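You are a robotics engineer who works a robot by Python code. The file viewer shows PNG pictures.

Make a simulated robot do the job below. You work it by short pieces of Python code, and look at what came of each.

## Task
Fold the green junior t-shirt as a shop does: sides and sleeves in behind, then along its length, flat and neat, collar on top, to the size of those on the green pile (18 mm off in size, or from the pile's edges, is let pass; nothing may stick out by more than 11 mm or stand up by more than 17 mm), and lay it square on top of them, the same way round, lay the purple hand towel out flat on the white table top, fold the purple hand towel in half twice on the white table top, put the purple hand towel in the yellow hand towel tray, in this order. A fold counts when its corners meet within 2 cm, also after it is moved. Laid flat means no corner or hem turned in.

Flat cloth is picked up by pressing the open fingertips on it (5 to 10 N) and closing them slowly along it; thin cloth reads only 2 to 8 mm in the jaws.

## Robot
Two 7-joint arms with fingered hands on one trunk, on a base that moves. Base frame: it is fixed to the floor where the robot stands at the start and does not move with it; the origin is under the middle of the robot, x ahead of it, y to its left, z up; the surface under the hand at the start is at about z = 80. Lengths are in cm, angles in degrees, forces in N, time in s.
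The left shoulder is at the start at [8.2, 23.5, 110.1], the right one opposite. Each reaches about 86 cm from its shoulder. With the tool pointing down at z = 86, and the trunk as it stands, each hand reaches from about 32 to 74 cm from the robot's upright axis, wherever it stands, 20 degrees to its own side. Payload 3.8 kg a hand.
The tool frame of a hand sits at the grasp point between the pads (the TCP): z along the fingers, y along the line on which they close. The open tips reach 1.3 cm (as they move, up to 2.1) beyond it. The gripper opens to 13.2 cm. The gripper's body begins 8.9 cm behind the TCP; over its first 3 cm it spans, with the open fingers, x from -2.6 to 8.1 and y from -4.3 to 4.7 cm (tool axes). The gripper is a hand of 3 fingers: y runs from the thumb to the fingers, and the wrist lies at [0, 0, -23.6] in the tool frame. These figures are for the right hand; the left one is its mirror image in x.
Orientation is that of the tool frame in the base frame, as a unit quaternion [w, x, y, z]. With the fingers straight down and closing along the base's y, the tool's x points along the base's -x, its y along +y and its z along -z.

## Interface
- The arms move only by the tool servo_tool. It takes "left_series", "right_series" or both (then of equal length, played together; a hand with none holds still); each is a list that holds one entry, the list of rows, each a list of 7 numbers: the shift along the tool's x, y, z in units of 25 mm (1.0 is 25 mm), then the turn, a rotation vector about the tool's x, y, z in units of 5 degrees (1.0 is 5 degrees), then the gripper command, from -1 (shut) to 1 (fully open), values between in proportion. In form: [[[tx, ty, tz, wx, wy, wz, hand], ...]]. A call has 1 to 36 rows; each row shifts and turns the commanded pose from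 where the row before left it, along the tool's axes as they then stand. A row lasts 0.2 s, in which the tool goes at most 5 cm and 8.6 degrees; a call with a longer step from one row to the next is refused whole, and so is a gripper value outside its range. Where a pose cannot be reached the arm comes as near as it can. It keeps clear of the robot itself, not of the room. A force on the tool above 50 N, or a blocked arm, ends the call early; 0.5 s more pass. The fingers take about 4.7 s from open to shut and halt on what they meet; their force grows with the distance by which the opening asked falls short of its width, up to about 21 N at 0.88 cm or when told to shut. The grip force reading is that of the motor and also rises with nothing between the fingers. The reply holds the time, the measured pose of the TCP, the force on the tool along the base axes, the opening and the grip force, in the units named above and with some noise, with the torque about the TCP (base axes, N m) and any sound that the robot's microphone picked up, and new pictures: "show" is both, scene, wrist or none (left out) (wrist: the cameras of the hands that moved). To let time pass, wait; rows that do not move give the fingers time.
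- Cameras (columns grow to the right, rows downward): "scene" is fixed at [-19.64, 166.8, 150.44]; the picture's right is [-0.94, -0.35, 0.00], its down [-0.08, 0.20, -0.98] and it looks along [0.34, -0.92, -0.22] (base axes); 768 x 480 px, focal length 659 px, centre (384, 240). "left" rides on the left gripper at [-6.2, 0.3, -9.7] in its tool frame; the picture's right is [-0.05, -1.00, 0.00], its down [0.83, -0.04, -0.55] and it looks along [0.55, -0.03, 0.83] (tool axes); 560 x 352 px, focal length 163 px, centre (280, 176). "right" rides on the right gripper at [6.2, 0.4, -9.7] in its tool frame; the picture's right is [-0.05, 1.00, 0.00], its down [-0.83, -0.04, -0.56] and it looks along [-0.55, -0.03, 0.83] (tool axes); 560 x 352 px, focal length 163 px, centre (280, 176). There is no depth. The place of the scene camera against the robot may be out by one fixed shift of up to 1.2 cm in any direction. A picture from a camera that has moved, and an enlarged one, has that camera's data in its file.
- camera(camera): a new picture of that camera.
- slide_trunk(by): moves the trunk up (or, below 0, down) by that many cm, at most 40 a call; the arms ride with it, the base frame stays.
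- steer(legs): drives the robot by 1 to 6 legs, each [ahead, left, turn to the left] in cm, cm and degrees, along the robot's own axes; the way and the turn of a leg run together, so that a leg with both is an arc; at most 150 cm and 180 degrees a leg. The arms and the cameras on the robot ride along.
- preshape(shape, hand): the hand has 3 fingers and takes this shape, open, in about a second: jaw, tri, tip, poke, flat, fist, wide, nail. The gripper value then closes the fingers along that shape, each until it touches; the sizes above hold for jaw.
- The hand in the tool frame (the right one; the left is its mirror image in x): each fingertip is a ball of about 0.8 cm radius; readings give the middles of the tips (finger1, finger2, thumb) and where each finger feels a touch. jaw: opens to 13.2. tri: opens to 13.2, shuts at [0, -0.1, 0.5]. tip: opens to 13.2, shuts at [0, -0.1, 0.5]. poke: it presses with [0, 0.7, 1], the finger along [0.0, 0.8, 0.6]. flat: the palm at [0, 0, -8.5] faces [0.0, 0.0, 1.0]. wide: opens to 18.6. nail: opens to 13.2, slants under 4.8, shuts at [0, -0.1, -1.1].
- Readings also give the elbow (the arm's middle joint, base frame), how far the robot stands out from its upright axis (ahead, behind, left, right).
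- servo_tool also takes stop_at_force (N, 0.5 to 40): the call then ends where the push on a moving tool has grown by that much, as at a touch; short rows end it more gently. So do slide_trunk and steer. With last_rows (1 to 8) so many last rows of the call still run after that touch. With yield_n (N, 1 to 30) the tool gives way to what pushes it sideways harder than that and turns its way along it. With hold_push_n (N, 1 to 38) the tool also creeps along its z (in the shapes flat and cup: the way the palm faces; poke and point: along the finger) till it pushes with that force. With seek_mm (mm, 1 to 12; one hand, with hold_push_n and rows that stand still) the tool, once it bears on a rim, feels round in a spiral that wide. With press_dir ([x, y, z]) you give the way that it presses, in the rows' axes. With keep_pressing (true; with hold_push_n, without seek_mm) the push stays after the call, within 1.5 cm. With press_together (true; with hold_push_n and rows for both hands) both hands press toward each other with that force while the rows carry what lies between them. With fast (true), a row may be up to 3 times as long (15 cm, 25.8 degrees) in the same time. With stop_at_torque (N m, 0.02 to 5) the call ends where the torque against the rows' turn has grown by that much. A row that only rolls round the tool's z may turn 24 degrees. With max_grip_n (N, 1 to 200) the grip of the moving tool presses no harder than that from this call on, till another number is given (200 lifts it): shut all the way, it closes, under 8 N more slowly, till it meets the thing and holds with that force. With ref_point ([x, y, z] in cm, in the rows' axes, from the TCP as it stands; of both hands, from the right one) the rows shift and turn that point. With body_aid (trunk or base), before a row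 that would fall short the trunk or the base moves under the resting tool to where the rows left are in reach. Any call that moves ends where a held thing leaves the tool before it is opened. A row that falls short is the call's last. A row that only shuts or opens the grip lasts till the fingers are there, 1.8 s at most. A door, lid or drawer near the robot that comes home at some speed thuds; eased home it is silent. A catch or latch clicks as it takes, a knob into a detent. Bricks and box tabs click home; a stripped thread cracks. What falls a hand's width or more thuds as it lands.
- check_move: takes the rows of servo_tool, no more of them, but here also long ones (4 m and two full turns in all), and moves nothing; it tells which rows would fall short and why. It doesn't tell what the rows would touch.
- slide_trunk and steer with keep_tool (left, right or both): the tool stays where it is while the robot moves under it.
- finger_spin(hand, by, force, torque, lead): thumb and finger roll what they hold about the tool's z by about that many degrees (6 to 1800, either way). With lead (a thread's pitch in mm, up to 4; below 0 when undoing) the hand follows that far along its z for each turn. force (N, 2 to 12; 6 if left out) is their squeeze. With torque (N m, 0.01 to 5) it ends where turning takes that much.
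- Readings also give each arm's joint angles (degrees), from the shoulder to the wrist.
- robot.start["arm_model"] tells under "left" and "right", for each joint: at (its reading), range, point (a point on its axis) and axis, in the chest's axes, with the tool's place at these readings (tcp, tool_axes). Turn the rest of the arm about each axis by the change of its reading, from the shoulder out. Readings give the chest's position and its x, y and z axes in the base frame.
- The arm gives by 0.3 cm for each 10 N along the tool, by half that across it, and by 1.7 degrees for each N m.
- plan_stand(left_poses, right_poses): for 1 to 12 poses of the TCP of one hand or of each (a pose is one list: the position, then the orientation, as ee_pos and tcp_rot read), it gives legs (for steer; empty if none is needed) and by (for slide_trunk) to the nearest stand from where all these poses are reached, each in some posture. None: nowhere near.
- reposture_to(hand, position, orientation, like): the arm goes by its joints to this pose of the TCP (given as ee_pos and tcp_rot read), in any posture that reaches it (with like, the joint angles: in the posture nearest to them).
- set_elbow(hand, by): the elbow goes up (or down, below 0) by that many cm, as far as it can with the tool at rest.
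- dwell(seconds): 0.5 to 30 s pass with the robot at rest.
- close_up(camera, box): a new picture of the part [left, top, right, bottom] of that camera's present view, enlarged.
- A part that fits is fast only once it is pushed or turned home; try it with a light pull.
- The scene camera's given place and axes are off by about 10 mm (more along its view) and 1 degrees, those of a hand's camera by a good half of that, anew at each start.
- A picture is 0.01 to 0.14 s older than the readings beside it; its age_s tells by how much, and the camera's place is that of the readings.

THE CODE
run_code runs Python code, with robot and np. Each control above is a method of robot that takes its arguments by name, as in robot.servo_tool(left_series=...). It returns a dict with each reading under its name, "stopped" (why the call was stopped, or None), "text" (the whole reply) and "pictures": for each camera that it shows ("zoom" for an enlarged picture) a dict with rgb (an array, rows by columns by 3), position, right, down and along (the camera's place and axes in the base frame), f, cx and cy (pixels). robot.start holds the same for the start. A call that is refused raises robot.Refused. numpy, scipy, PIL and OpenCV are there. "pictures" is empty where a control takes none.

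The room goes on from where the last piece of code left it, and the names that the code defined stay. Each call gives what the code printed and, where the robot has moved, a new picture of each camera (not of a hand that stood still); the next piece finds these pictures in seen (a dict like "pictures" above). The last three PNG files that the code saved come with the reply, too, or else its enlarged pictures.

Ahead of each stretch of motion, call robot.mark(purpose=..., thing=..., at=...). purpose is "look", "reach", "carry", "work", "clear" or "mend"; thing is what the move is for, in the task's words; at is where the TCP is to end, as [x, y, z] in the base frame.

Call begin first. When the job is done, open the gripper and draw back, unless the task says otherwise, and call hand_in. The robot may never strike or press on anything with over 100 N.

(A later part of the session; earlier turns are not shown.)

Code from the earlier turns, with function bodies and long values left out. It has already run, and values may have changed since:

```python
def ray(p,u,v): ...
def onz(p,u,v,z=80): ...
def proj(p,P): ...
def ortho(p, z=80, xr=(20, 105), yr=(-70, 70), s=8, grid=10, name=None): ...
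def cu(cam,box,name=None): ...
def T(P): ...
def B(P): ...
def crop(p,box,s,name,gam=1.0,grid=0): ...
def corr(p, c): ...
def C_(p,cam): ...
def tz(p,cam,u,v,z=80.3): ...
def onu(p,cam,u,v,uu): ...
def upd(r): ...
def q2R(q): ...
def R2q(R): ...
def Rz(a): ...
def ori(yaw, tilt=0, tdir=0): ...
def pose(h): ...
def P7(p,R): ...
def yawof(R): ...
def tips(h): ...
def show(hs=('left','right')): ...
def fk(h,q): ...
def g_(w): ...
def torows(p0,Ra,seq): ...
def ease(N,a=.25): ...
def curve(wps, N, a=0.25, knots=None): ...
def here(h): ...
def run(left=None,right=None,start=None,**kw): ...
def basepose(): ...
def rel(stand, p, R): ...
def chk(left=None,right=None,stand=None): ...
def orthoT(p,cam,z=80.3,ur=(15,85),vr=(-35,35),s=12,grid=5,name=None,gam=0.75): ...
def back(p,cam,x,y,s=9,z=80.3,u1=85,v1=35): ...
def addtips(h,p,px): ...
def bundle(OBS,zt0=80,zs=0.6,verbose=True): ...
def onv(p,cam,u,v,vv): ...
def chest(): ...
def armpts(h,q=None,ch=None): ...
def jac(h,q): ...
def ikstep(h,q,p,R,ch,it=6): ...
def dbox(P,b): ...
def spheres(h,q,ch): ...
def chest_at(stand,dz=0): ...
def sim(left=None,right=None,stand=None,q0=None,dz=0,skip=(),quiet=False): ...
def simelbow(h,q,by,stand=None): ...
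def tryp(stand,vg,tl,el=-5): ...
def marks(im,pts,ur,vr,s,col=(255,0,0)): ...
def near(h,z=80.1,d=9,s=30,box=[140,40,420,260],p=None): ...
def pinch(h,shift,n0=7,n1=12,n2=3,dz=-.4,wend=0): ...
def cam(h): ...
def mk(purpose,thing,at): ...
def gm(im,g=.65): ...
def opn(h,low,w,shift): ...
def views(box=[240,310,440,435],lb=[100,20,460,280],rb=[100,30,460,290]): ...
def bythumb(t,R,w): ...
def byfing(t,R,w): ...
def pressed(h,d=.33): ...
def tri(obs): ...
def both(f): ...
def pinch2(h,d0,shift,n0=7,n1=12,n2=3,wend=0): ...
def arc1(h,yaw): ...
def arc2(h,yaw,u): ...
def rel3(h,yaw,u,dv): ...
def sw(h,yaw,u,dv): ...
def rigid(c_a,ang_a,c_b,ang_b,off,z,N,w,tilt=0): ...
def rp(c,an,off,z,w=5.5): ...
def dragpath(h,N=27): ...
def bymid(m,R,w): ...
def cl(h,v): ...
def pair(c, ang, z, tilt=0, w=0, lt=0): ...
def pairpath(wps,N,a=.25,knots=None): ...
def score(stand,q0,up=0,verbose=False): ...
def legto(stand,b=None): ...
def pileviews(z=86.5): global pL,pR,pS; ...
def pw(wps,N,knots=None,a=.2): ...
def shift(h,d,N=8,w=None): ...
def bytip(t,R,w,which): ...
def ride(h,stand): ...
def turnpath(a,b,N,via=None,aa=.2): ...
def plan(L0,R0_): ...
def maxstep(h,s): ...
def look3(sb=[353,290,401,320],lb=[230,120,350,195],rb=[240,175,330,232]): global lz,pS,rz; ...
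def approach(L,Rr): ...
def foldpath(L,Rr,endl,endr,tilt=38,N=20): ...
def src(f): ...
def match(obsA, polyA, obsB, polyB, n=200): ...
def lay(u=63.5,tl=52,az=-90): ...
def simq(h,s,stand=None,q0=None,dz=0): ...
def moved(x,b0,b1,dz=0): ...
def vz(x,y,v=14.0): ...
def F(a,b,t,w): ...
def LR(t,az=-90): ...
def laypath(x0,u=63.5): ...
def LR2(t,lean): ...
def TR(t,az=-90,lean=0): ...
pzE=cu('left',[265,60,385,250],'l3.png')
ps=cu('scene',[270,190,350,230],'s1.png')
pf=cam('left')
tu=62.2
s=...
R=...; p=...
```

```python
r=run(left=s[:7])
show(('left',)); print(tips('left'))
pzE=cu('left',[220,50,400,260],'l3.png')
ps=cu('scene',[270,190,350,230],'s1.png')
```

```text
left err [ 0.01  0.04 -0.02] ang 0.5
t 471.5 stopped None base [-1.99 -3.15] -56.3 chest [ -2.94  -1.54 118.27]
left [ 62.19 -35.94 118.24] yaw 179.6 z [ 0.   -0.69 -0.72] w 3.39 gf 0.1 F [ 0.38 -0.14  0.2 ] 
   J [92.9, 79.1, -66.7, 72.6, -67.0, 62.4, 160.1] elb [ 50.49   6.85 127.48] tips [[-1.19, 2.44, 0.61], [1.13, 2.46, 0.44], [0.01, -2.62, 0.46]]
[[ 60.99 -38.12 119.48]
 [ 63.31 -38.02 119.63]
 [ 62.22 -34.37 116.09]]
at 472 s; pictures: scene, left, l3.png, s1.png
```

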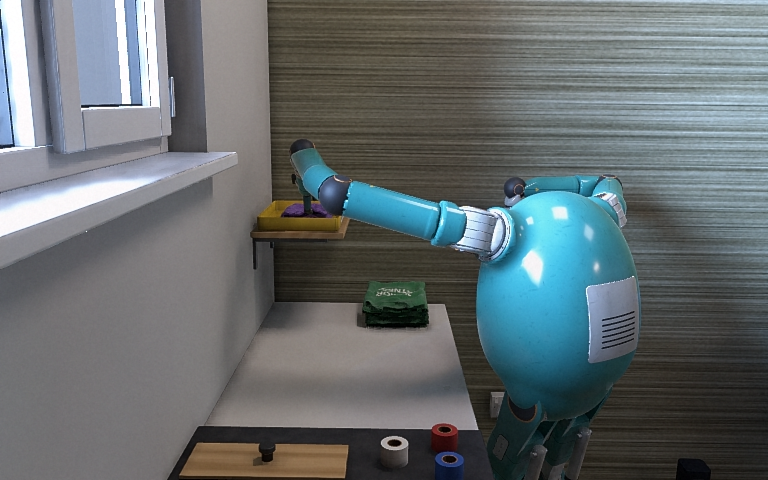

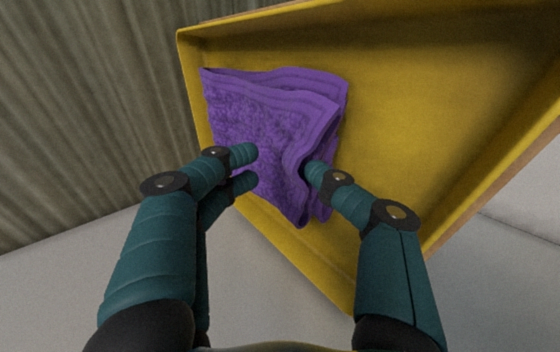

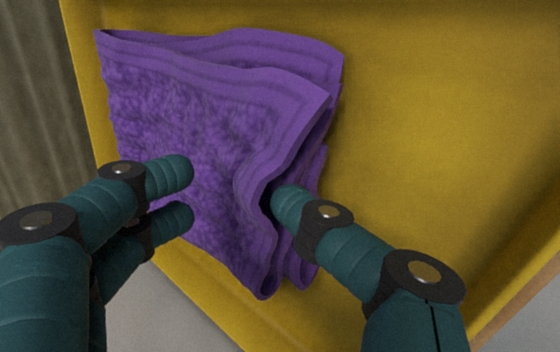

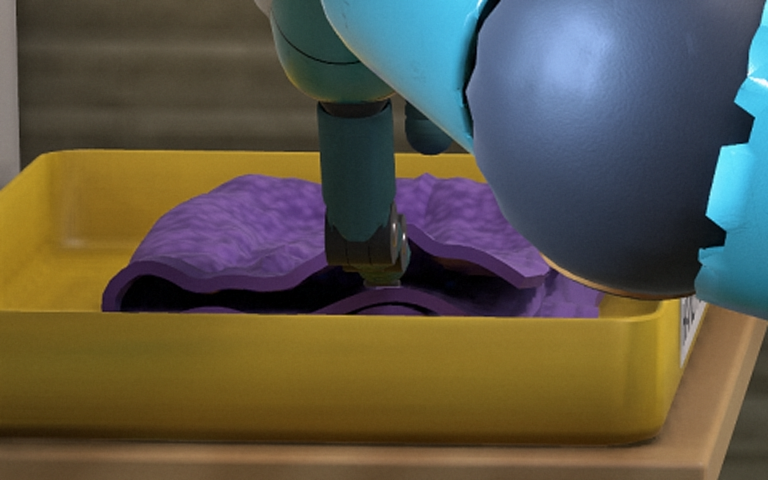

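```python
r=run(left=s[7:])
show(('left',)); print(tips('left'))
pzE=cu('left',[190,30,420,260],'l3.png')
ps=cu('scene',[270,190,350,230],'s1.png')
pzE2=cu('left',[280,100,390,220],'l2.png')
```

```text
left err [ 0.02 -0.01  0.01] ang 0.3
t 474.4 stopped None base [-1.99 -3.15] -56.3 chest [ -2.94  -1.52 118.27]
left [ 61.86 -37.57 115.49] yaw 176.9 z [ 0.17 -0.31 -0.94] w 9.02 gf 0.0 F [0.22 0.03 0.2 ] 
   J [105.4, 61.8, -78.0, 57.0, -82.6, 83.2, 163.4] elb [ 47.67  -3.2  130.11] tips [[-1.22, 5.19, 0.51], [1.22, 5.36, 0.5], [0.07, -5.47, 0.45]]
[[ 60.48 -42.67 116.39]
 [ 62.87 -42.82 116.88]
 [ 62.29 -32.51 113.41]]
at 474 s; pictures: scene, left, l3.png, s1.png, l2.png
```

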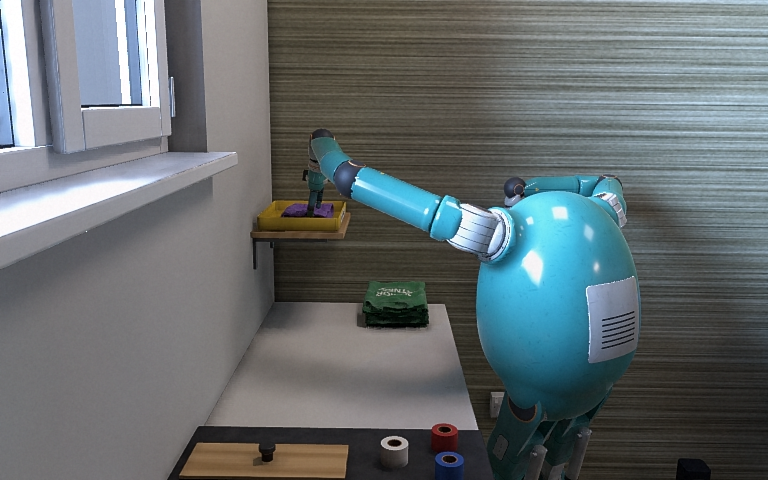

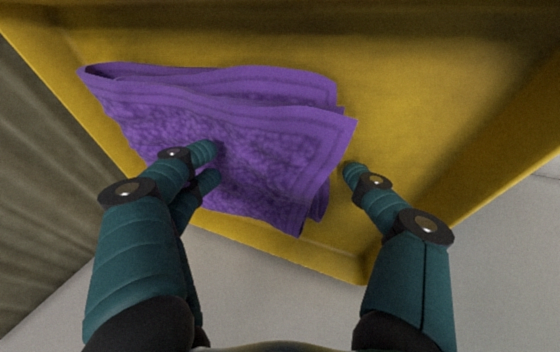

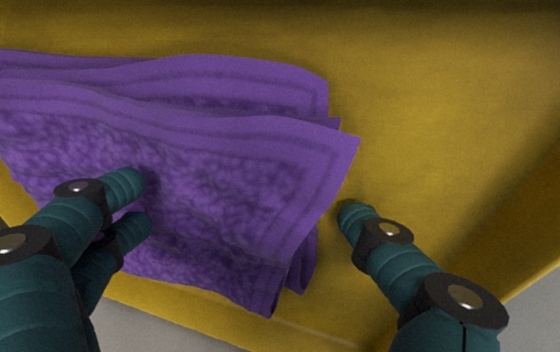

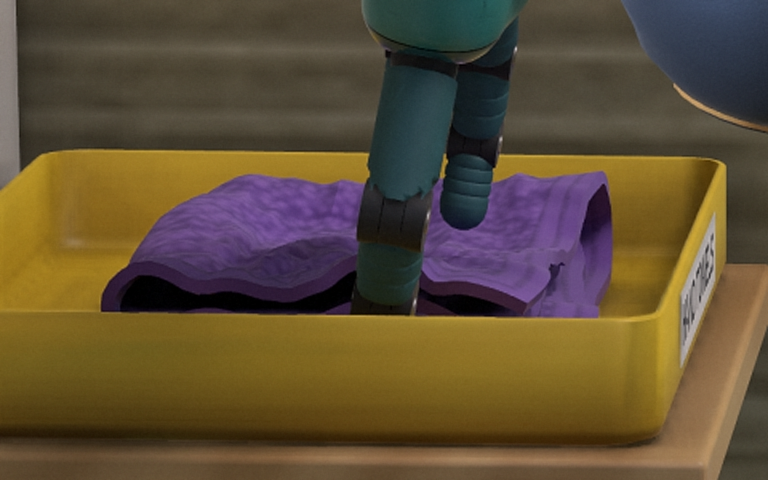

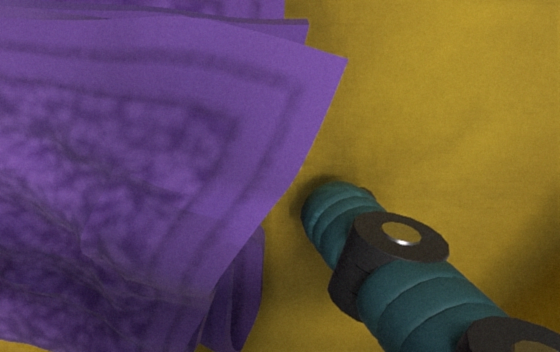

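```python
s=curve([here('left'),bythumb([tu,-33.3,113.22],TR(18,lean=10),9.1),bythumb([tu,-34.6,113.22],TR(20,lean=9),8.8),bythumb([tu,-35.4,113.3],TR(29,lean=6),7.0),bythumb([tu,-36.1,113.9],TR(38,lean=3),5.2)],18)
print(maxstep('left',s)); sim(left=s)
r=run(left=s,stop_at_force=5)
show(('left',)); print(tips('left'))
pzE=cu('left',[220,50,420,260],'l3.png')
ps=cu('scene',[270,190,350,230],'s1.png')
pzE2=cu('left',[270,120,370,220],'l2.png')
```

```text
(np.float64(0.645158541340765), np.float64(1.7449451411378611))
left ikerr 0.0 q [100.  73. -76.  67. -69.  64. 161.] elb [ 49.77   2.95 128.72] {'tray': (4.9, 17, 'palm')} 
    qmin [100.  59. -79.  52. -82.  64. 161.] qmax [106.  73. -76.  67. -69.  83. 163.]
  arm-arm (36.9, 0, 'upper', 'upper')
left err [-0.01 -0.03 -0.05] ang 0.5
t 478.5 stopped None base [-1.99 -3.15] -56.3 chest [ -2.94  -1.53 118.27]
left [ 62.06 -38.6  116.29] yaw 177.2 z [ 0.04 -0.61 -0.79] w 5.25 gf 0.1 F [ 0.19 -0.07  0.1 ] 
   J [95.6, 71.8, -68.7, 66.8, -73.5, 66.7, 161.4] elb [ 50.04   2.64 127.51] tips [[-1.19, 3.37, 0.44], [1.22, 3.45, 0.44], [-0.02, -3.48, 0.39]]
[[ 60.76 -41.53 117.93]
 [ 63.16 -41.6  118.13]
 [ 62.19 -36.09 113.85]]
at 479 s; pictures: scene, left, l3.png, s1.png, l2.png
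```

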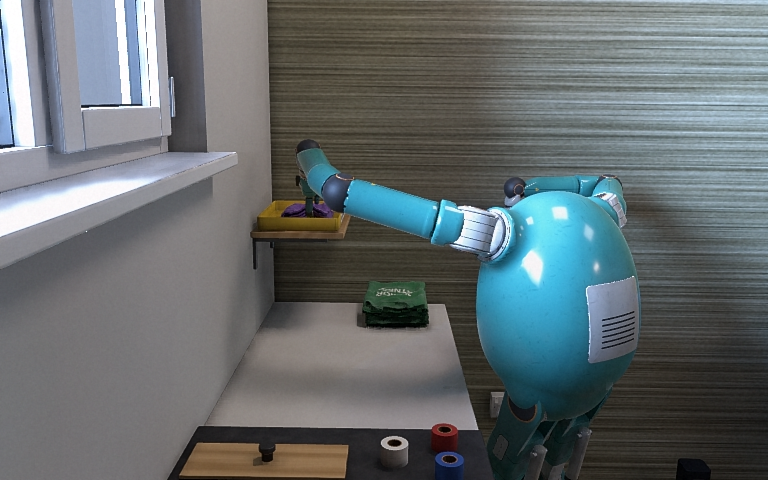

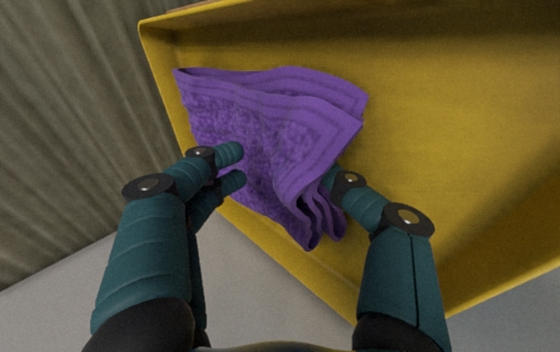

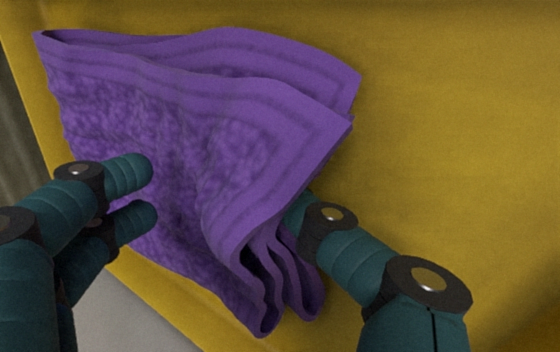

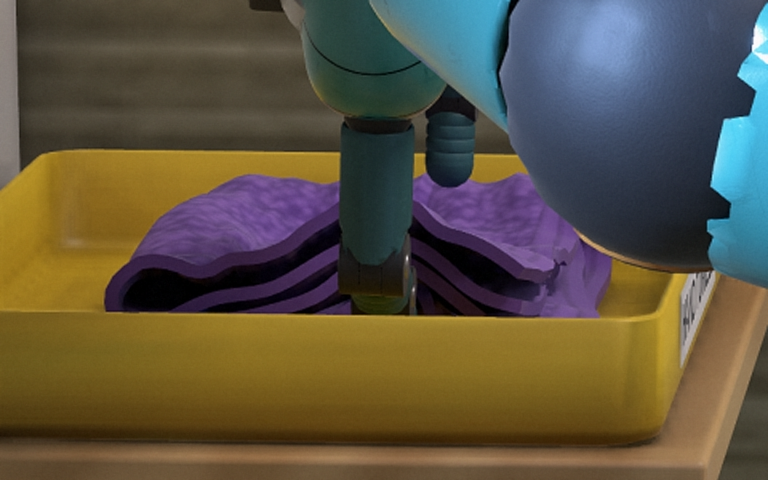

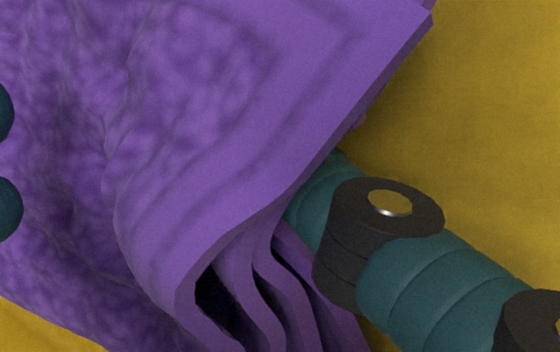

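```python
R38=TR(38,lean=2)
s=[bythumb([tu,-36.15,114.0+0.03*i],R38,w_) for i,w_ in enumerate(np.linspace(5.2,1.3,9)[1:])]
pe=s[-1][0]
s+=[(pe,R38,w_) for w_ in (0.8,0.3,0,0,0)]
r=run(left=s,max_grip_n=8)
show(('left',)); print(tips('left'))
pzE=cu('left',[220,50,420,260],'l3.png')
ps=cu('scene',[270,190,350,230],'s1.png')
```

```text
left err [-0.02 -0.04  0.01] ang 0.5
t 481.5 stopped None base [-1.99 -3.15] -56.3 chest [ -2.94  -1.53 118.27]
left [ 62.14 -37.12 115.46] yaw 178.3 z [ 0.02 -0.62 -0.78] w 1.34 gf 8.6 F [ 0.44 -0.26  0.3 ] 
   J [93.3, 74.7, -67.9, 69.7, -71.7, 65.6, 161.2] elb [ 50.45   4.41 127.01] tips [[-1.2, 1.41, 0.36], [1.2, 1.25, 0.44], [0.04, -1.15, 0.29]]
[[ 60.92 -38.45 116.01]
 [ 63.32 -38.38 115.93]
 [ 62.21 -36.4  114.52]]
at 482 s; pictures: scene, left, l3.png, s1.png
```

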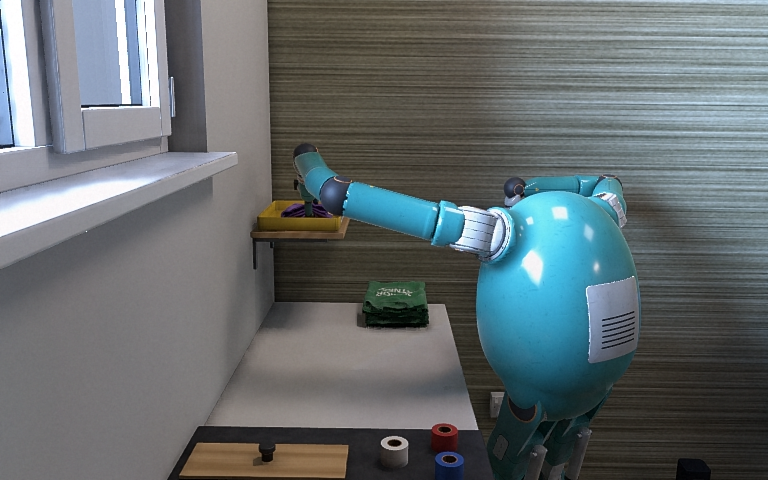

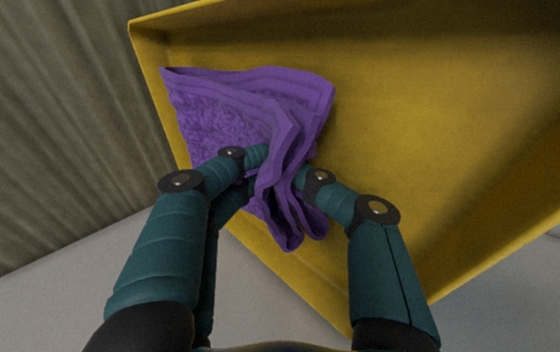

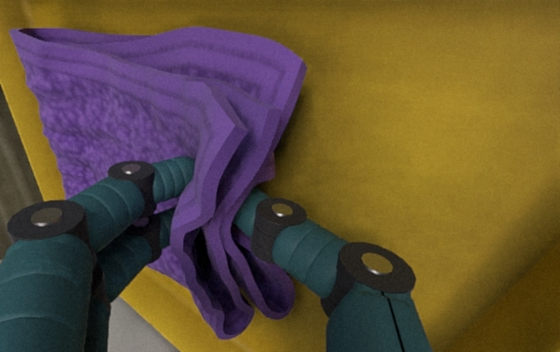

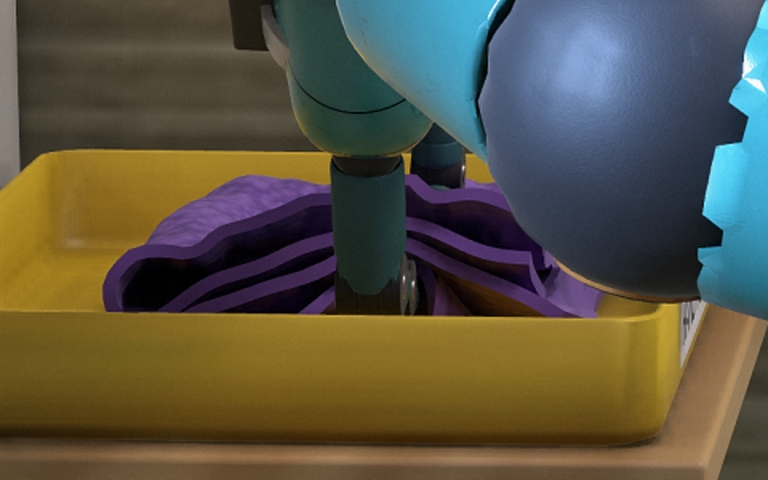

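```python
x0=here('left')
s=curve([x0,(np.array([61.8,-37.4,118.0]),TR(45),0),(np.array([61.2,-37.6,120.8]),TR(55),0)],11)
print(maxstep('left',s)); sim(left=s)
mk('mend','purple hand towel',s[-1][0])
r=run(left=s)
show(('left',)); print(tips('left'))
pzF=cu('left',[220,50,420,260],'l3.png')
ps=cu('scene',[270,185,350,230],'s1.png')
pzF2=cu('left',[275,70,385,200],'l2.png')
```

```text
(np.float64(0.745881190367862), np.float64(2.040284941994873))
left ikerr 0.0 q [ 90.  82. -65.  78. -63.  50. 160.] elb [ 50.61   8.77 127.06] {'tray': (4.1, 0, 'palm')} 
    qmin [ 90.  75. -68.  70. -71.  50. 160.] qmax [ 94.  82. -65.  78. -63.  65. 161.]
  arm-arm (37.1, 8, 'upper', 'upper')
left err [ 0.   -0.02 -0.1 ] ang 0.5
t 484.0 stopped None base [-1.99 -3.15] -56.3 chest [ -2.94  -1.53 118.27]
left [ 61.2  -37.62 120.7 ] yaw -179.6 z [ 0.   -0.82 -0.58] w 1.34 gf 8.0 F [ 0.4  -0.36 -0.2 ] 
   J [87.8, 81.6, -61.3, 78.5, -65.8, 51.6, 161.6] elb [ 50.74   8.68 126.49] tips [[-1.2, 1.41, 0.36], [1.2, 1.25, 0.44], [-0.03, -1.02, 0.21]]
[[ 60.01 -38.74 121.64]
 [ 62.41 -38.7  121.47]
 [ 61.17 -37.2  119.75]]
at 484 s; pictures: scene, left, l3.png, s1.png, l2.png
```

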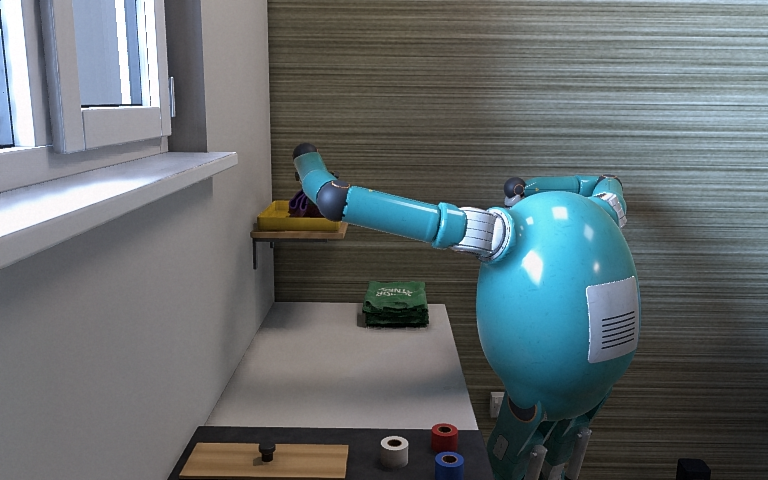

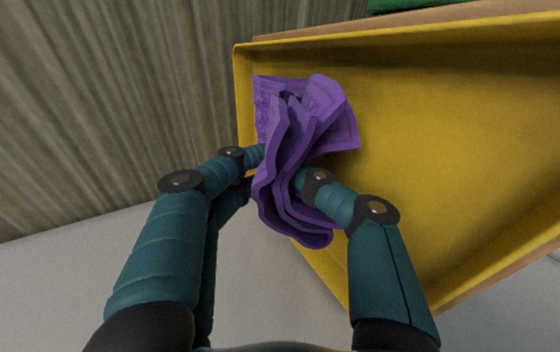

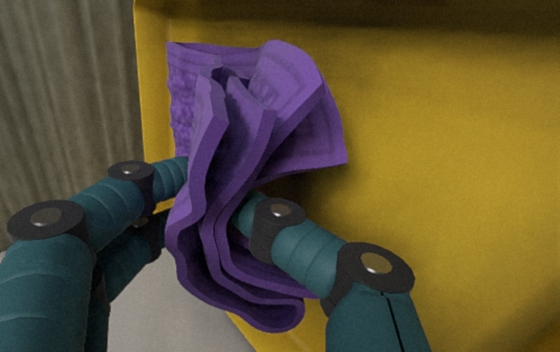

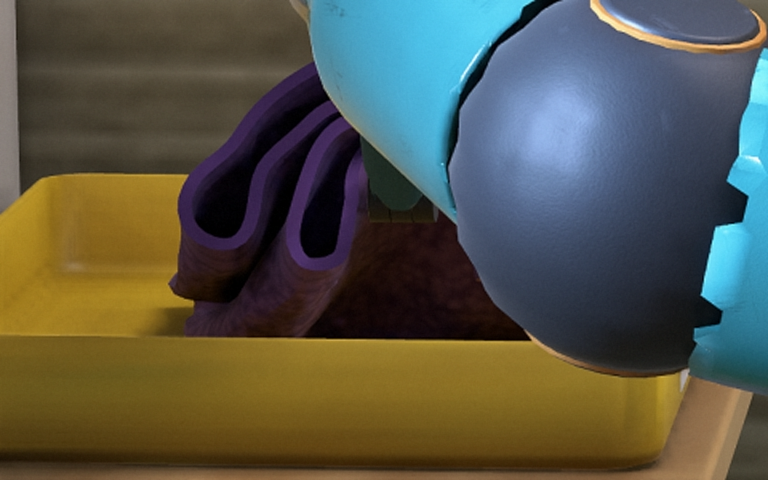

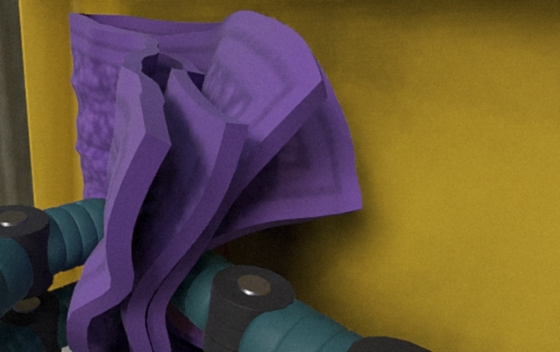

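```python
c=np.array([61.2,-37.6,120.6])
for z in (114,114.5,115,115.5,116,116.5,117,118):
    P=tz(pzF2,'left',362,208,z); print(z,'NL',P,round(np.linalg.norm(P-c),2),end=' | ')
    P=tz(pzF2,'left',322,92,z+2); print('FL',P,round(np.linalg.norm(P-c),2))
print('lower tube',tri([('scene',ps,315,270),('left',pzF,316,297)]))
print('upper tube',tri([('scene',ps,215,250),('left',pzF,295,325)]))
print('fold corner',tz(pzF,'left',167,43,115.5),onv(ps,'scene',170,285,-52))
```

```text
114 NL [ 59.98 -35.82 114.  ] 6.94 | FL [ 56.81 -36.88 116.  ] 6.4
114.5 NL [ 59.78 -35.58 114.5 ] 6.58 | FL [ 56.71 -36.54 116.5 ] 6.17
115 NL [ 59.57 -35.34 115.  ] 6.25 | FL [ 56.62 -36.2  117.  ] 5.99
115.5 NL [ 59.37 -35.1  115.5 ] 5.97 | FL [ 56.53 -35.86 117.5 ] 5.87
116 NL [ 59.16 -34.86 116.  ] 5.73 | FL [ 56.43 -35.53 118.  ] 5.81
116.5 NL [ 58.96 -34.61 116.5 ] 5.55 | FL [ 56.34 -35.19 118.5 ] 5.82
117 NL [ 58.75 -34.37 117.  ] 5.42 | FL [ 56.25 -34.85 119.  ] 5.89
118 NL [ 58.35 -33.89 118.  ] 5.36 | FL [ 56.06 -34.18 120.  ] 6.2
lower tube (array([ 64.35, -33.18, 117.37]), [0.54, 0.53])
upper tube (array([ 67.29, -33.61, 117.64]), [0.19, 0.18])
fold corner [ 56.25 -51.6  115.5 ] [ 71.37 -52.   113.05]
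at 484 s; pictures: none, as the robot has not moved
```

```python
x0=here('left')
H=curve([x0,(np.array([60.8,-35.8,119.2]),TR(52),0),(np.array([61.0,-35.4,117.8]),TR(48),0),(np.array([62.3,-36.4,116.6]),TR(43),0),(np.array([63.4,-37.3,115.7]),TR(39),0)],18)
print(maxstep('left',H)); sim(left=H)
for x in H: print(x[0].round(1),end=' ')
r=run(left=H[:13])
show(('left',)); print(tips('left'))
pzF=cu('left',[220,50,420,260],'l3.png')
ps=cu('scene',[270,185,350,230],'s1.png')
pzF2=cu('left',[275,70,385,200],'l2.png')
```

```text
(np.float64(0.6537446204250935), np.float64(1.4216667134321883))
left ikerr 0.0 q [ 96.  74. -73.  64. -66.  65. 157.] elb [ 50.13   3.62 127.73] {'tray': (4.1, 16, 'palm')} 
    qmin [ 88.  74. -73.  64. -66.  51. 157.] qmax [ 96.  85. -62.  82. -63.  65. 161.]
  arm-arm (37.0, 13, 'upper', 'upper')
[ 61.2 -37.6 120.7] [ 61.1 -37.4 120.6] [ 61.  -37.  120.4] [ 60.9 -36.7 120.1] [ 60.8 -36.2 119.8] [ 60.8 -35.9 119.4] [ 60.8 -35.7 118.9] [ 60.9 -35.5 118.4] [ 61.  -35.4 117.9] [ 61.2 -35.5 117.5] [ 61.5 -35.8 117.2] [ 62.  -36.1 116.9] [ 62.4 -36.5 116.5] [ 62.7 -36.8 116.2] [ 63. -37. 116.] [ 63.2 -37.2 115.8] [ 63.4 -37.3 115.7] [ 63.4 -37.3 115.7] left err [ 0.01 -0.01  0.08] ang 0.2
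t 487.1 stopped None base [-1.99 -3.15] -56.3 chest [ -2.93  -1.54 118.27]
left [ 62.38 -36.46 116.62] yaw 180.0 z [-0.   -0.68 -0.73] w 1.3 gf 7.8 F [0.03 0.09 0.4 ] 
   J [90.5, 77.4, -64.7, 71.4, -68.5, 62.9, 160.0] elb [ 50.66   6.14 126.6 ] tips [[-1.19, 1.37, 0.57], [1.2, 1.25, 0.44], [-0.01, -1.2, 0.32]]
[[ 61.19 -37.85 117.14]
 [ 63.58 -37.68 117.14]
 [ 62.37 -35.8  115.57]]
at 487 s; pictures: scene, left, l3.png, s1.png, l2.png
```

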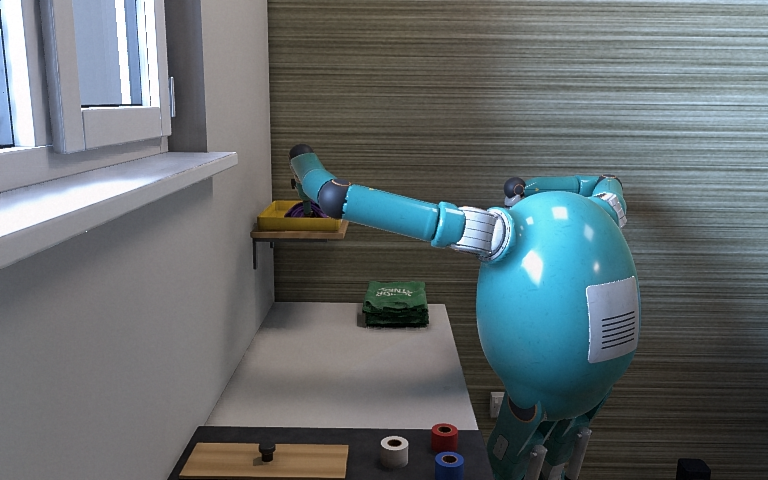

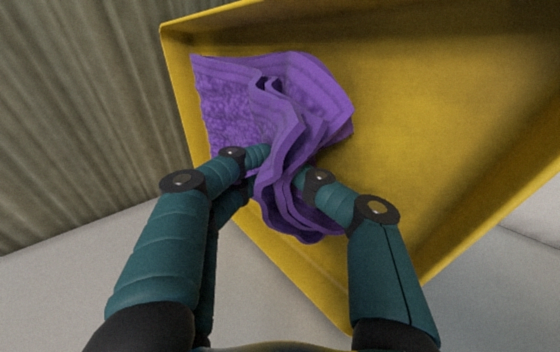

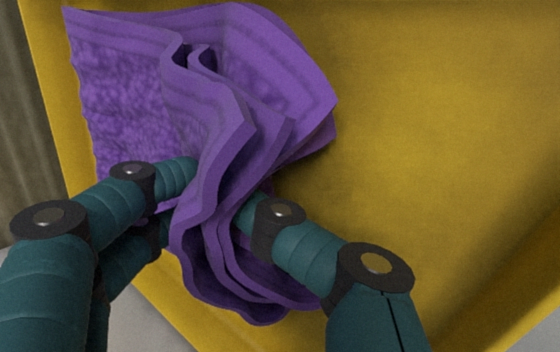

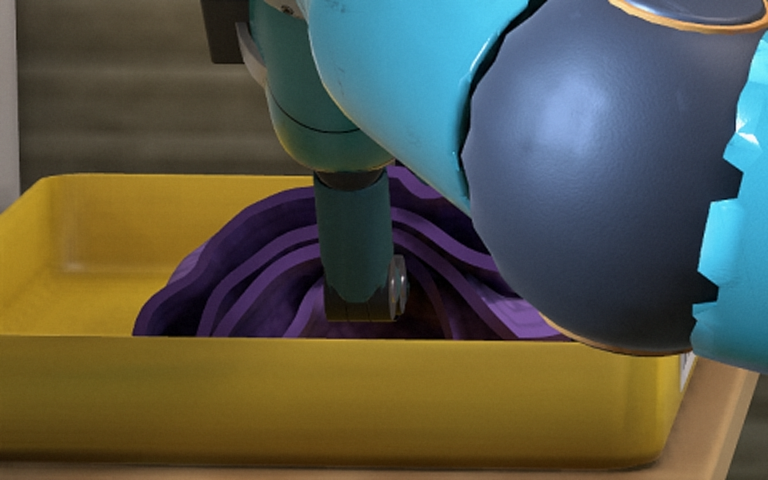

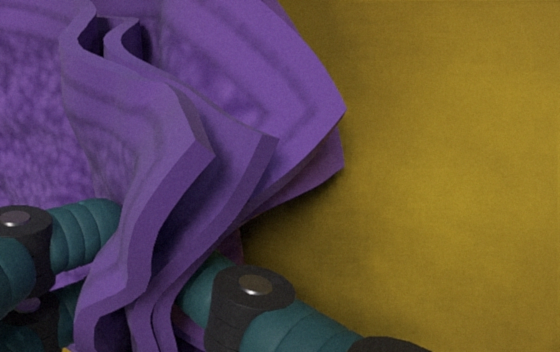

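```python
print('NL',tz(pzF2,'left',343,168,112.6),'FL',tz(pzF2,'left',344,112,113.3))
s=curve([here('left'),(np.array([63.3,-37.2,115.8]),TR(39),0),(np.array([63.8,-37.6,114.8]),TR(36),0)],8)
sim(left=s)
r=run(left=s,stop_at_force=4)
show(('left',)); print(tips('left'))
pzF=cu('left',[190,30,420,270],'l3.png')
ps=cu('scene',[270,185,350,230],'s1.png')
pzF2=cu('left',[275,70,385,200],'l2.png')
```

```text
NL [ 59.51 -33.51 112.6 ] FL [ 58.11 -33.64 113.3 ]
left ikerr 0.0 q [ 94.  70. -68.  60. -71.  70. 157.] elb [ 50.08   1.86 126.67] {'tray': (3.6, 7, 'palm')} 
    qmin [ 91.  70. -68.  60. -71.  63. 157.] qmax [ 94.  77. -65.  71. -69.  70. 160.]
  arm-arm (37.1, 7, 'upper', 'upper')
left err [-0.01  0.11  0.15] ang 0.4
t 489.2 stopped None base [-1.99 -3.15] -56.3 chest [ -2.98  -1.5  118.27]
left [ 63.79 -37.49 114.95] yaw 179.6 z [-0.   -0.59 -0.81] w 1.3 gf 8.2 F [-0.43  0.58  3.3 ] 
   J [93.9, 70.1, -67.3, 59.7, -70.6, 70.5, 156.3] elb [ 50.07   1.89 126.71] tips [[-1.2, 1.34, 0.44], [1.24, 1.34, 0.38], [-0.01, -1.2, 0.32]]
[[ 62.58 -38.82 115.38]
 [ 65.02 -38.8  115.43]
 [ 63.78 -36.7  113.98]]
at 489 s; pictures: scene, left, l3.png, s1.png, l2.png
```

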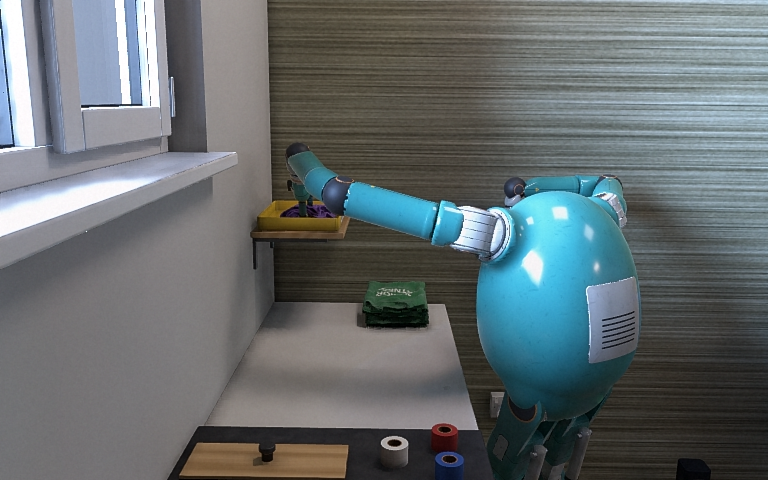

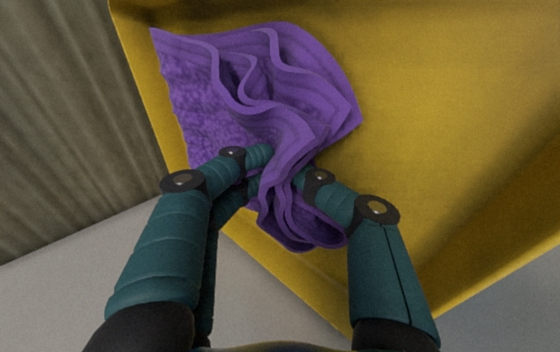

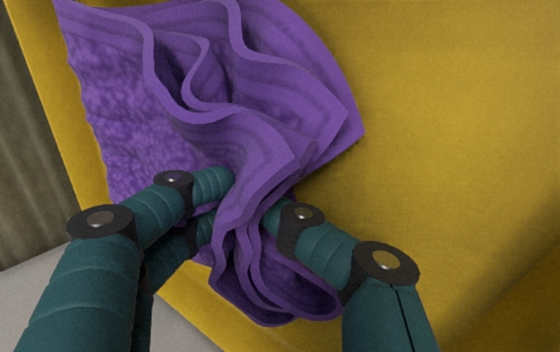

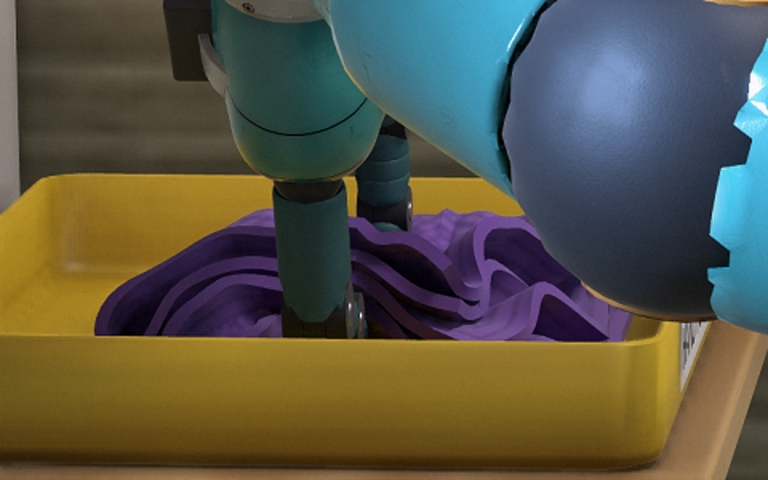

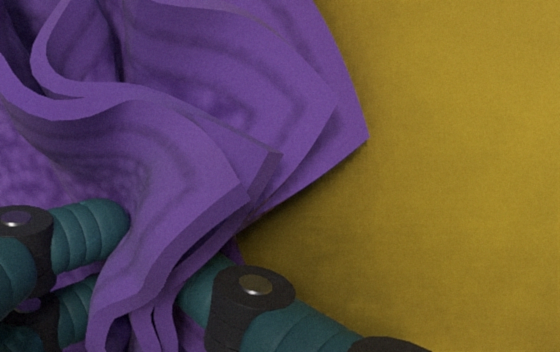

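```python
pf=cam('left'); print(T(pf['position']))
crop(pf,[100,0,400,280],3.4,'l3g.png',gam=0.7,grid=20)
for z in (114.5,115.3,116): print(z,'fold open corner',tz(pf,'left',150,28,z),'fold mid',tz(pf,'left',168,100,z),tz(pf,'left',183,150,z))
print('NL',tz(pzF2,'left',368,135,112.7),'FL',tz(pzF2,'left',338,108,113.5))
print('lower tube',tz(pzF,'left',340,315,113.2),'upper tube',tz(pzF,'left',275,325,114.6))
```

```text
[ 57.48 -31.97 123.04]
114.5 fold open corner [ 55.28 -52.56 114.5 ] fold mid [ 61.23 -53.37 114.5 ] [ 67.32 -53.47 114.5 ]
115.3 fold open corner [ 55.48 -50.62 115.3 ] fold mid [ 60.88 -51.36 115.3 ] [ 66.4  -51.45 115.3 ]
116 fold open corner [ 55.66 -48.93 116.  ] fold mid [ 60.57 -49.61 116.  ] [ 65.59 -49.68 116.  ]
NL [ 59.73 -33.53 112.7 ] FL [ 59.18 -34.08 113.5 ]
lower tube [ 69.25 -31.64 113.2 ] upper tube [ 71.52 -34.68 114.6 ]
at 489 s; pictures: l3g.png
```

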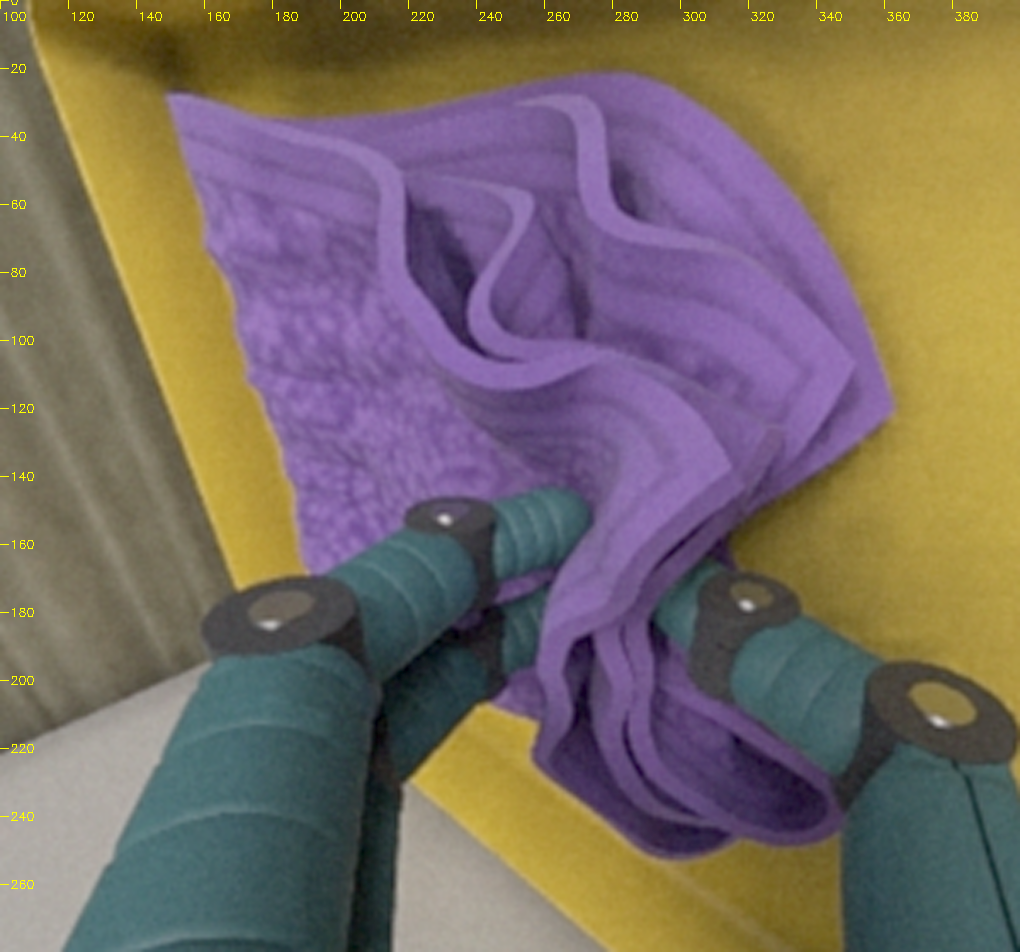

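```python
s=curve([here('left'),(np.array([63.5,-36.8,115.7]),TR(35),0),(np.array([62.8,-34.4,116.2]),TR(30),0)],10)
sim(left=s)
r=run(left=s,stop_at_force=4)
show(('left',)); print(tips('left'))
pzF=cu('left',[150,20,420,270],'l3.png')
ps=cu('scene',[270,185,350,230],'s1.png')
```

```text
left ikerr 0.0 q [ 97.  73. -69.  63. -72.  78. 159.] elb [ 49.88   3.03 128.18] {'tray': (3.9, 0, 'palm')} 
    qmin [ 94.  70. -69.  60. -72.  71. 156.] qmax [ 97.  73. -67.  63. -71.  78. 159.]
  arm-arm (37.0, 3, 'upper', 'upper')
left err [-0.   -0.04 -0.16] ang 0.5
t 491.6 stopped None base [-1.99 -3.15] -56.3 chest [ -2.94  -1.53 118.27]
left [ 62.8  -34.44 116.04] yaw -179.6 z [ 0.01 -0.5  -0.86] w 1.28 gf 7.9 F [ 0.18 -0.38  0.2 ] 
   J [97.0, 72.8, -69.0, 63.5, -72.2, 77.2, 160.3] elb [ 50.01   3.17 128.1 ] tips [[-1.2, 1.34, 0.44], [1.24, 1.34, 0.38], [-0.05, -1.26, 0.39]]
[[ 61.61 -35.83 116.33]
 [ 64.05 -35.78 116.39]
 [ 62.74 -33.55 115.07]]
at 492 s; pictures: scene, left, l3.png, s1.png
```

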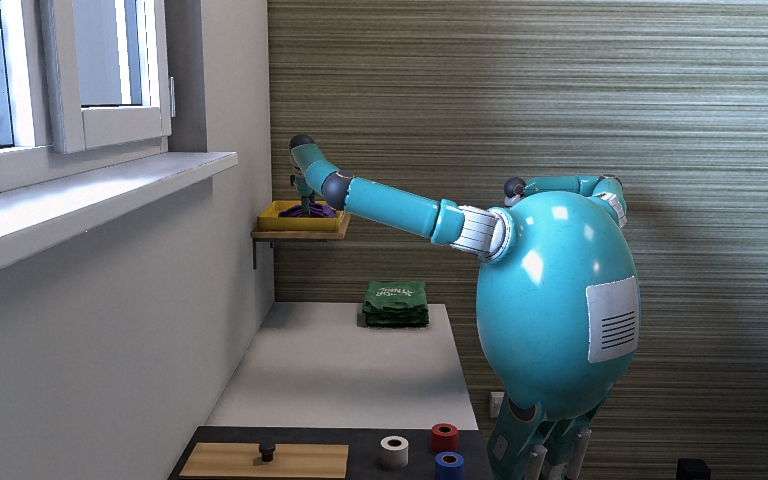

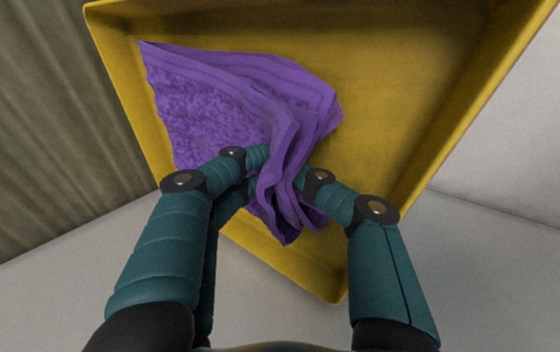

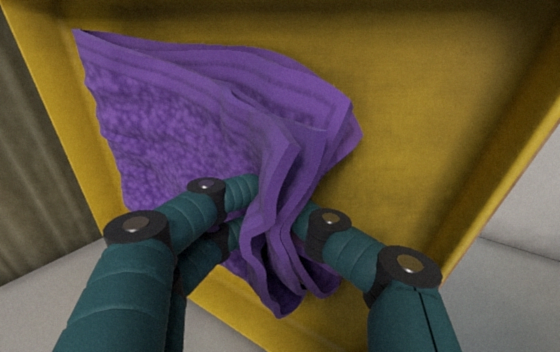

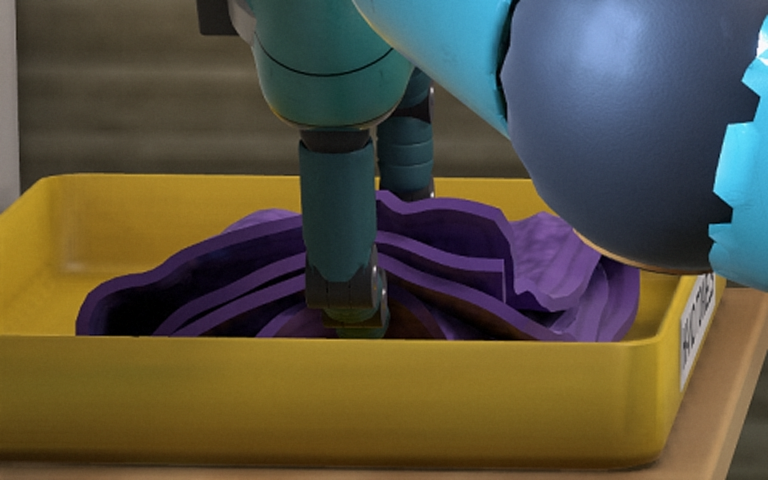

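```python
pf=cam('left')
for x,y in [(430,196),(500,90),(555,8)]: print(tz(pf,'left',x,y,115.75))
p,R,w=here('left')
s=curve([(p,R,1.2),bythumb([62.6,-33.0,114.4],TR(30),3.0),bythumb([62.4,-32.0,113.8],TR(25,lean=3),6.2),bythumb([62.3,-31.0,113.7],TR(19,lean=7),9.0)],18)
print(maxstep('left',s)); sim(left=s)
for x in s[::3]+[s[-1]]:
    p,R,w=x; print((p+R@np.array([-1.2,w/2+0.8,0.5])).round(2),(p+R@np.array([0,-w/2-0.85,0.4])).round(2),round(w,1))
```

```text
[ 61.2  -26.2  115.75]
[ 56.65 -26.46 115.75]
[ 54.71 -26.56 115.75]
(np.float64(0.21726989554126028), np.float64(1.0454918374306548))
left ikerr 0.0 q [106.  65. -79.  58. -78.  83. 162.] elb [ 48.14  -1.55 130.36] {'tray': (5.5, 2, 'palm')} 
    qmin [ 97.  65. -79.  58. -78.  77. 160.] qmax [106.  73. -69.  63. -72.  83. 162.]
  arm-arm (36.9, 16, 'upper', 'upper')
[ 61.58 -36.04 116.34] [ 62.77 -33.36 114.9 ] 1.4
[ 61.33 -37.37 116.68] [ 62.55 -32.93 114.3 ] 3.4
[ 61.14 -38.49 116.86] [ 62.44 -32.4  113.96] 5.1
[ 60.97 -39.48 116.97] [ 62.37 -31.85 113.76] 6.7
[ 60.82 -40.34 116.95] [ 62.32 -31.43 113.7 ] 7.9
[ 60.72 -40.98 116.91] [ 62.3  -31.07 113.7 ] 8.8
[ 60.7 -41.1 116.9] [ 62.3 -31.  113.7] 9.0
at 492 s; pictures: none, as the robot has not moved
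```

```python
p,R,w=here('left')
s=curve([(p,R,1.2),bythumb([62.6,-33.0,114.4],TR(30),3.0),bythumb([62.4,-31.9,113.7],TR(25,lean=3),6.2),bythumb([62.3,-30.5,113.5],TR(19,lean=7),9.0)],18)
mk('clear','purple hand towel',s[-1][0])
r=run(left=s,stop_at_force=4)
show(('left',)); print(tips('left'))
pG=cam('left')
pzF=cu('left',[110,20,420,270],'l3.png')
ps=cu('scene',[270,185,350,230],'s1.png')
pzF2=cu('left',[280,60,400,250],'l2.png')
```

```text
left err [ 0.01 -0.03  0.04] ang 0.3
t 495.3 stopped None base [-1.99 -3.15] -56.3 chest [ -2.94  -1.53 118.27]
left [ 62.05 -35.46 115.64] yaw 177.7 z [ 0.11 -0.32 -0.94] w 8.82 gf 0.0 F [ 0.15 -0.16  0.2 ] 
   J [103.3, 65.4, -74.6, 59.1, -80.7, 85.0, 162.5] elb [ 48.53  -1.17 129.71] tips [[-1.24, 5.21, 0.61], [1.25, 5.29, 0.59], [0.06, -5.3, 0.47]]
[[ 60.7  -40.59 116.58]
 [ 63.16 -40.66 116.93]
 [ 62.36 -30.6  113.51]]
at 495 s; pictures: scene, left, l3.png, s1.png, l2.png
```

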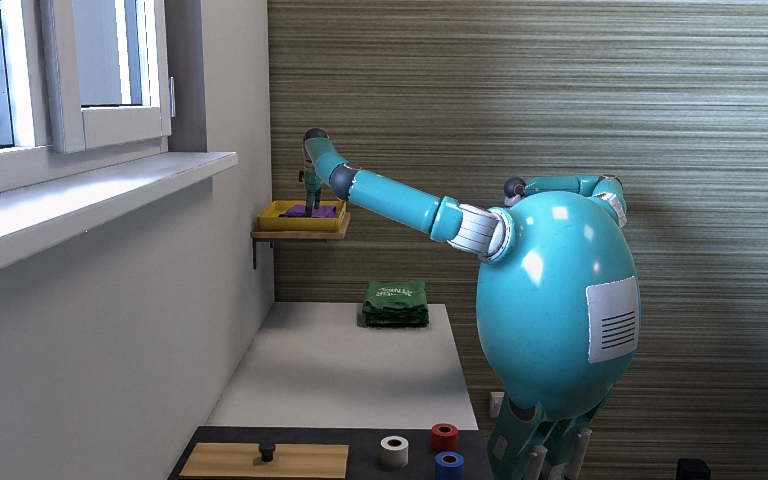

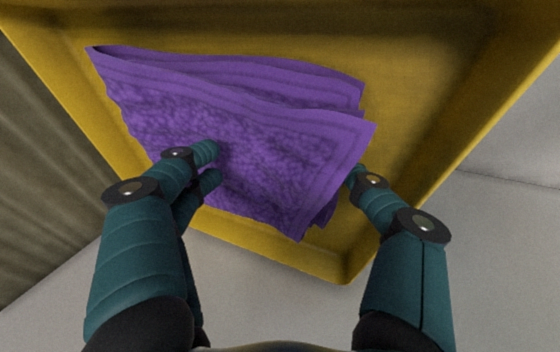

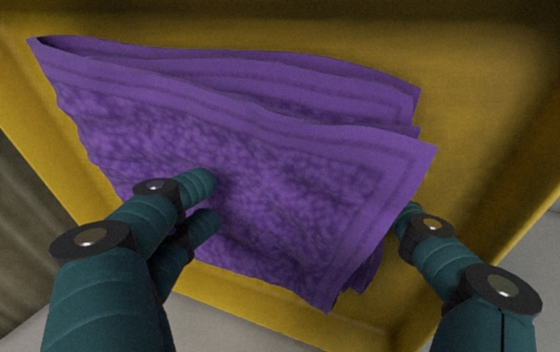

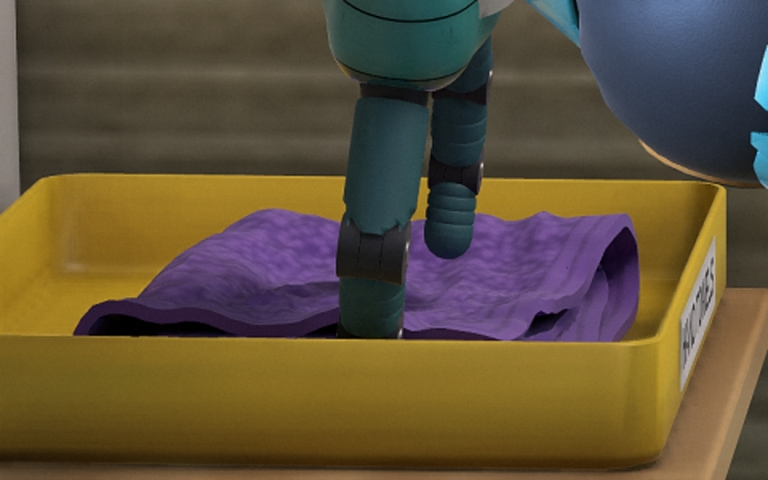

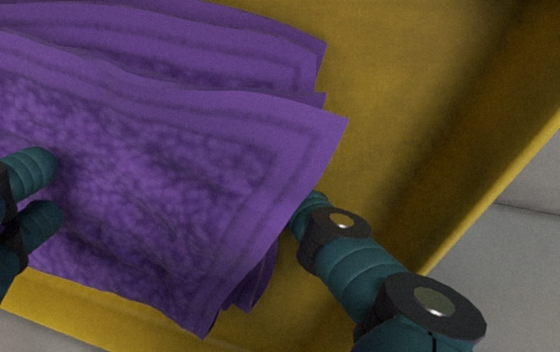

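```python
print(T(pG['position']))
pzF3=cu('left',[335,65,395,140],'l2.png')
pzF4=cu('left',[280,195,350,255],'l3.png')
for nm,(x,y),z in [('NL',(327,43),112.75),('FL',(322,60),113.3),('FR',(327,93),113.9),('NR',(347,119),114.6),('NR',(347,119),115.2)]: print(nm,tz(pzF2,'left',x,y,z))
print('upper tube',tz(pzF2,'left',205,338,114.6),'lower',tz(pzF2,'left',250,313,113.2))
```

```text
[ 54.63 -32.61 124.2 ]
NL [ 56.57 -31.32 112.75]
FL [ 56.93 -31.36 113.3 ]
FR [ 57.68 -30.99 113.9 ]
NR [ 58.11 -30.33 114.6 ]
NR [ 57.89 -30.47 115.2 ]
upper tube [ 72.9  -33.11 114.6 ] lower [ 70.91 -30.86 113.2 ]
at 495 s; pictures: l2.png, l3.png
```

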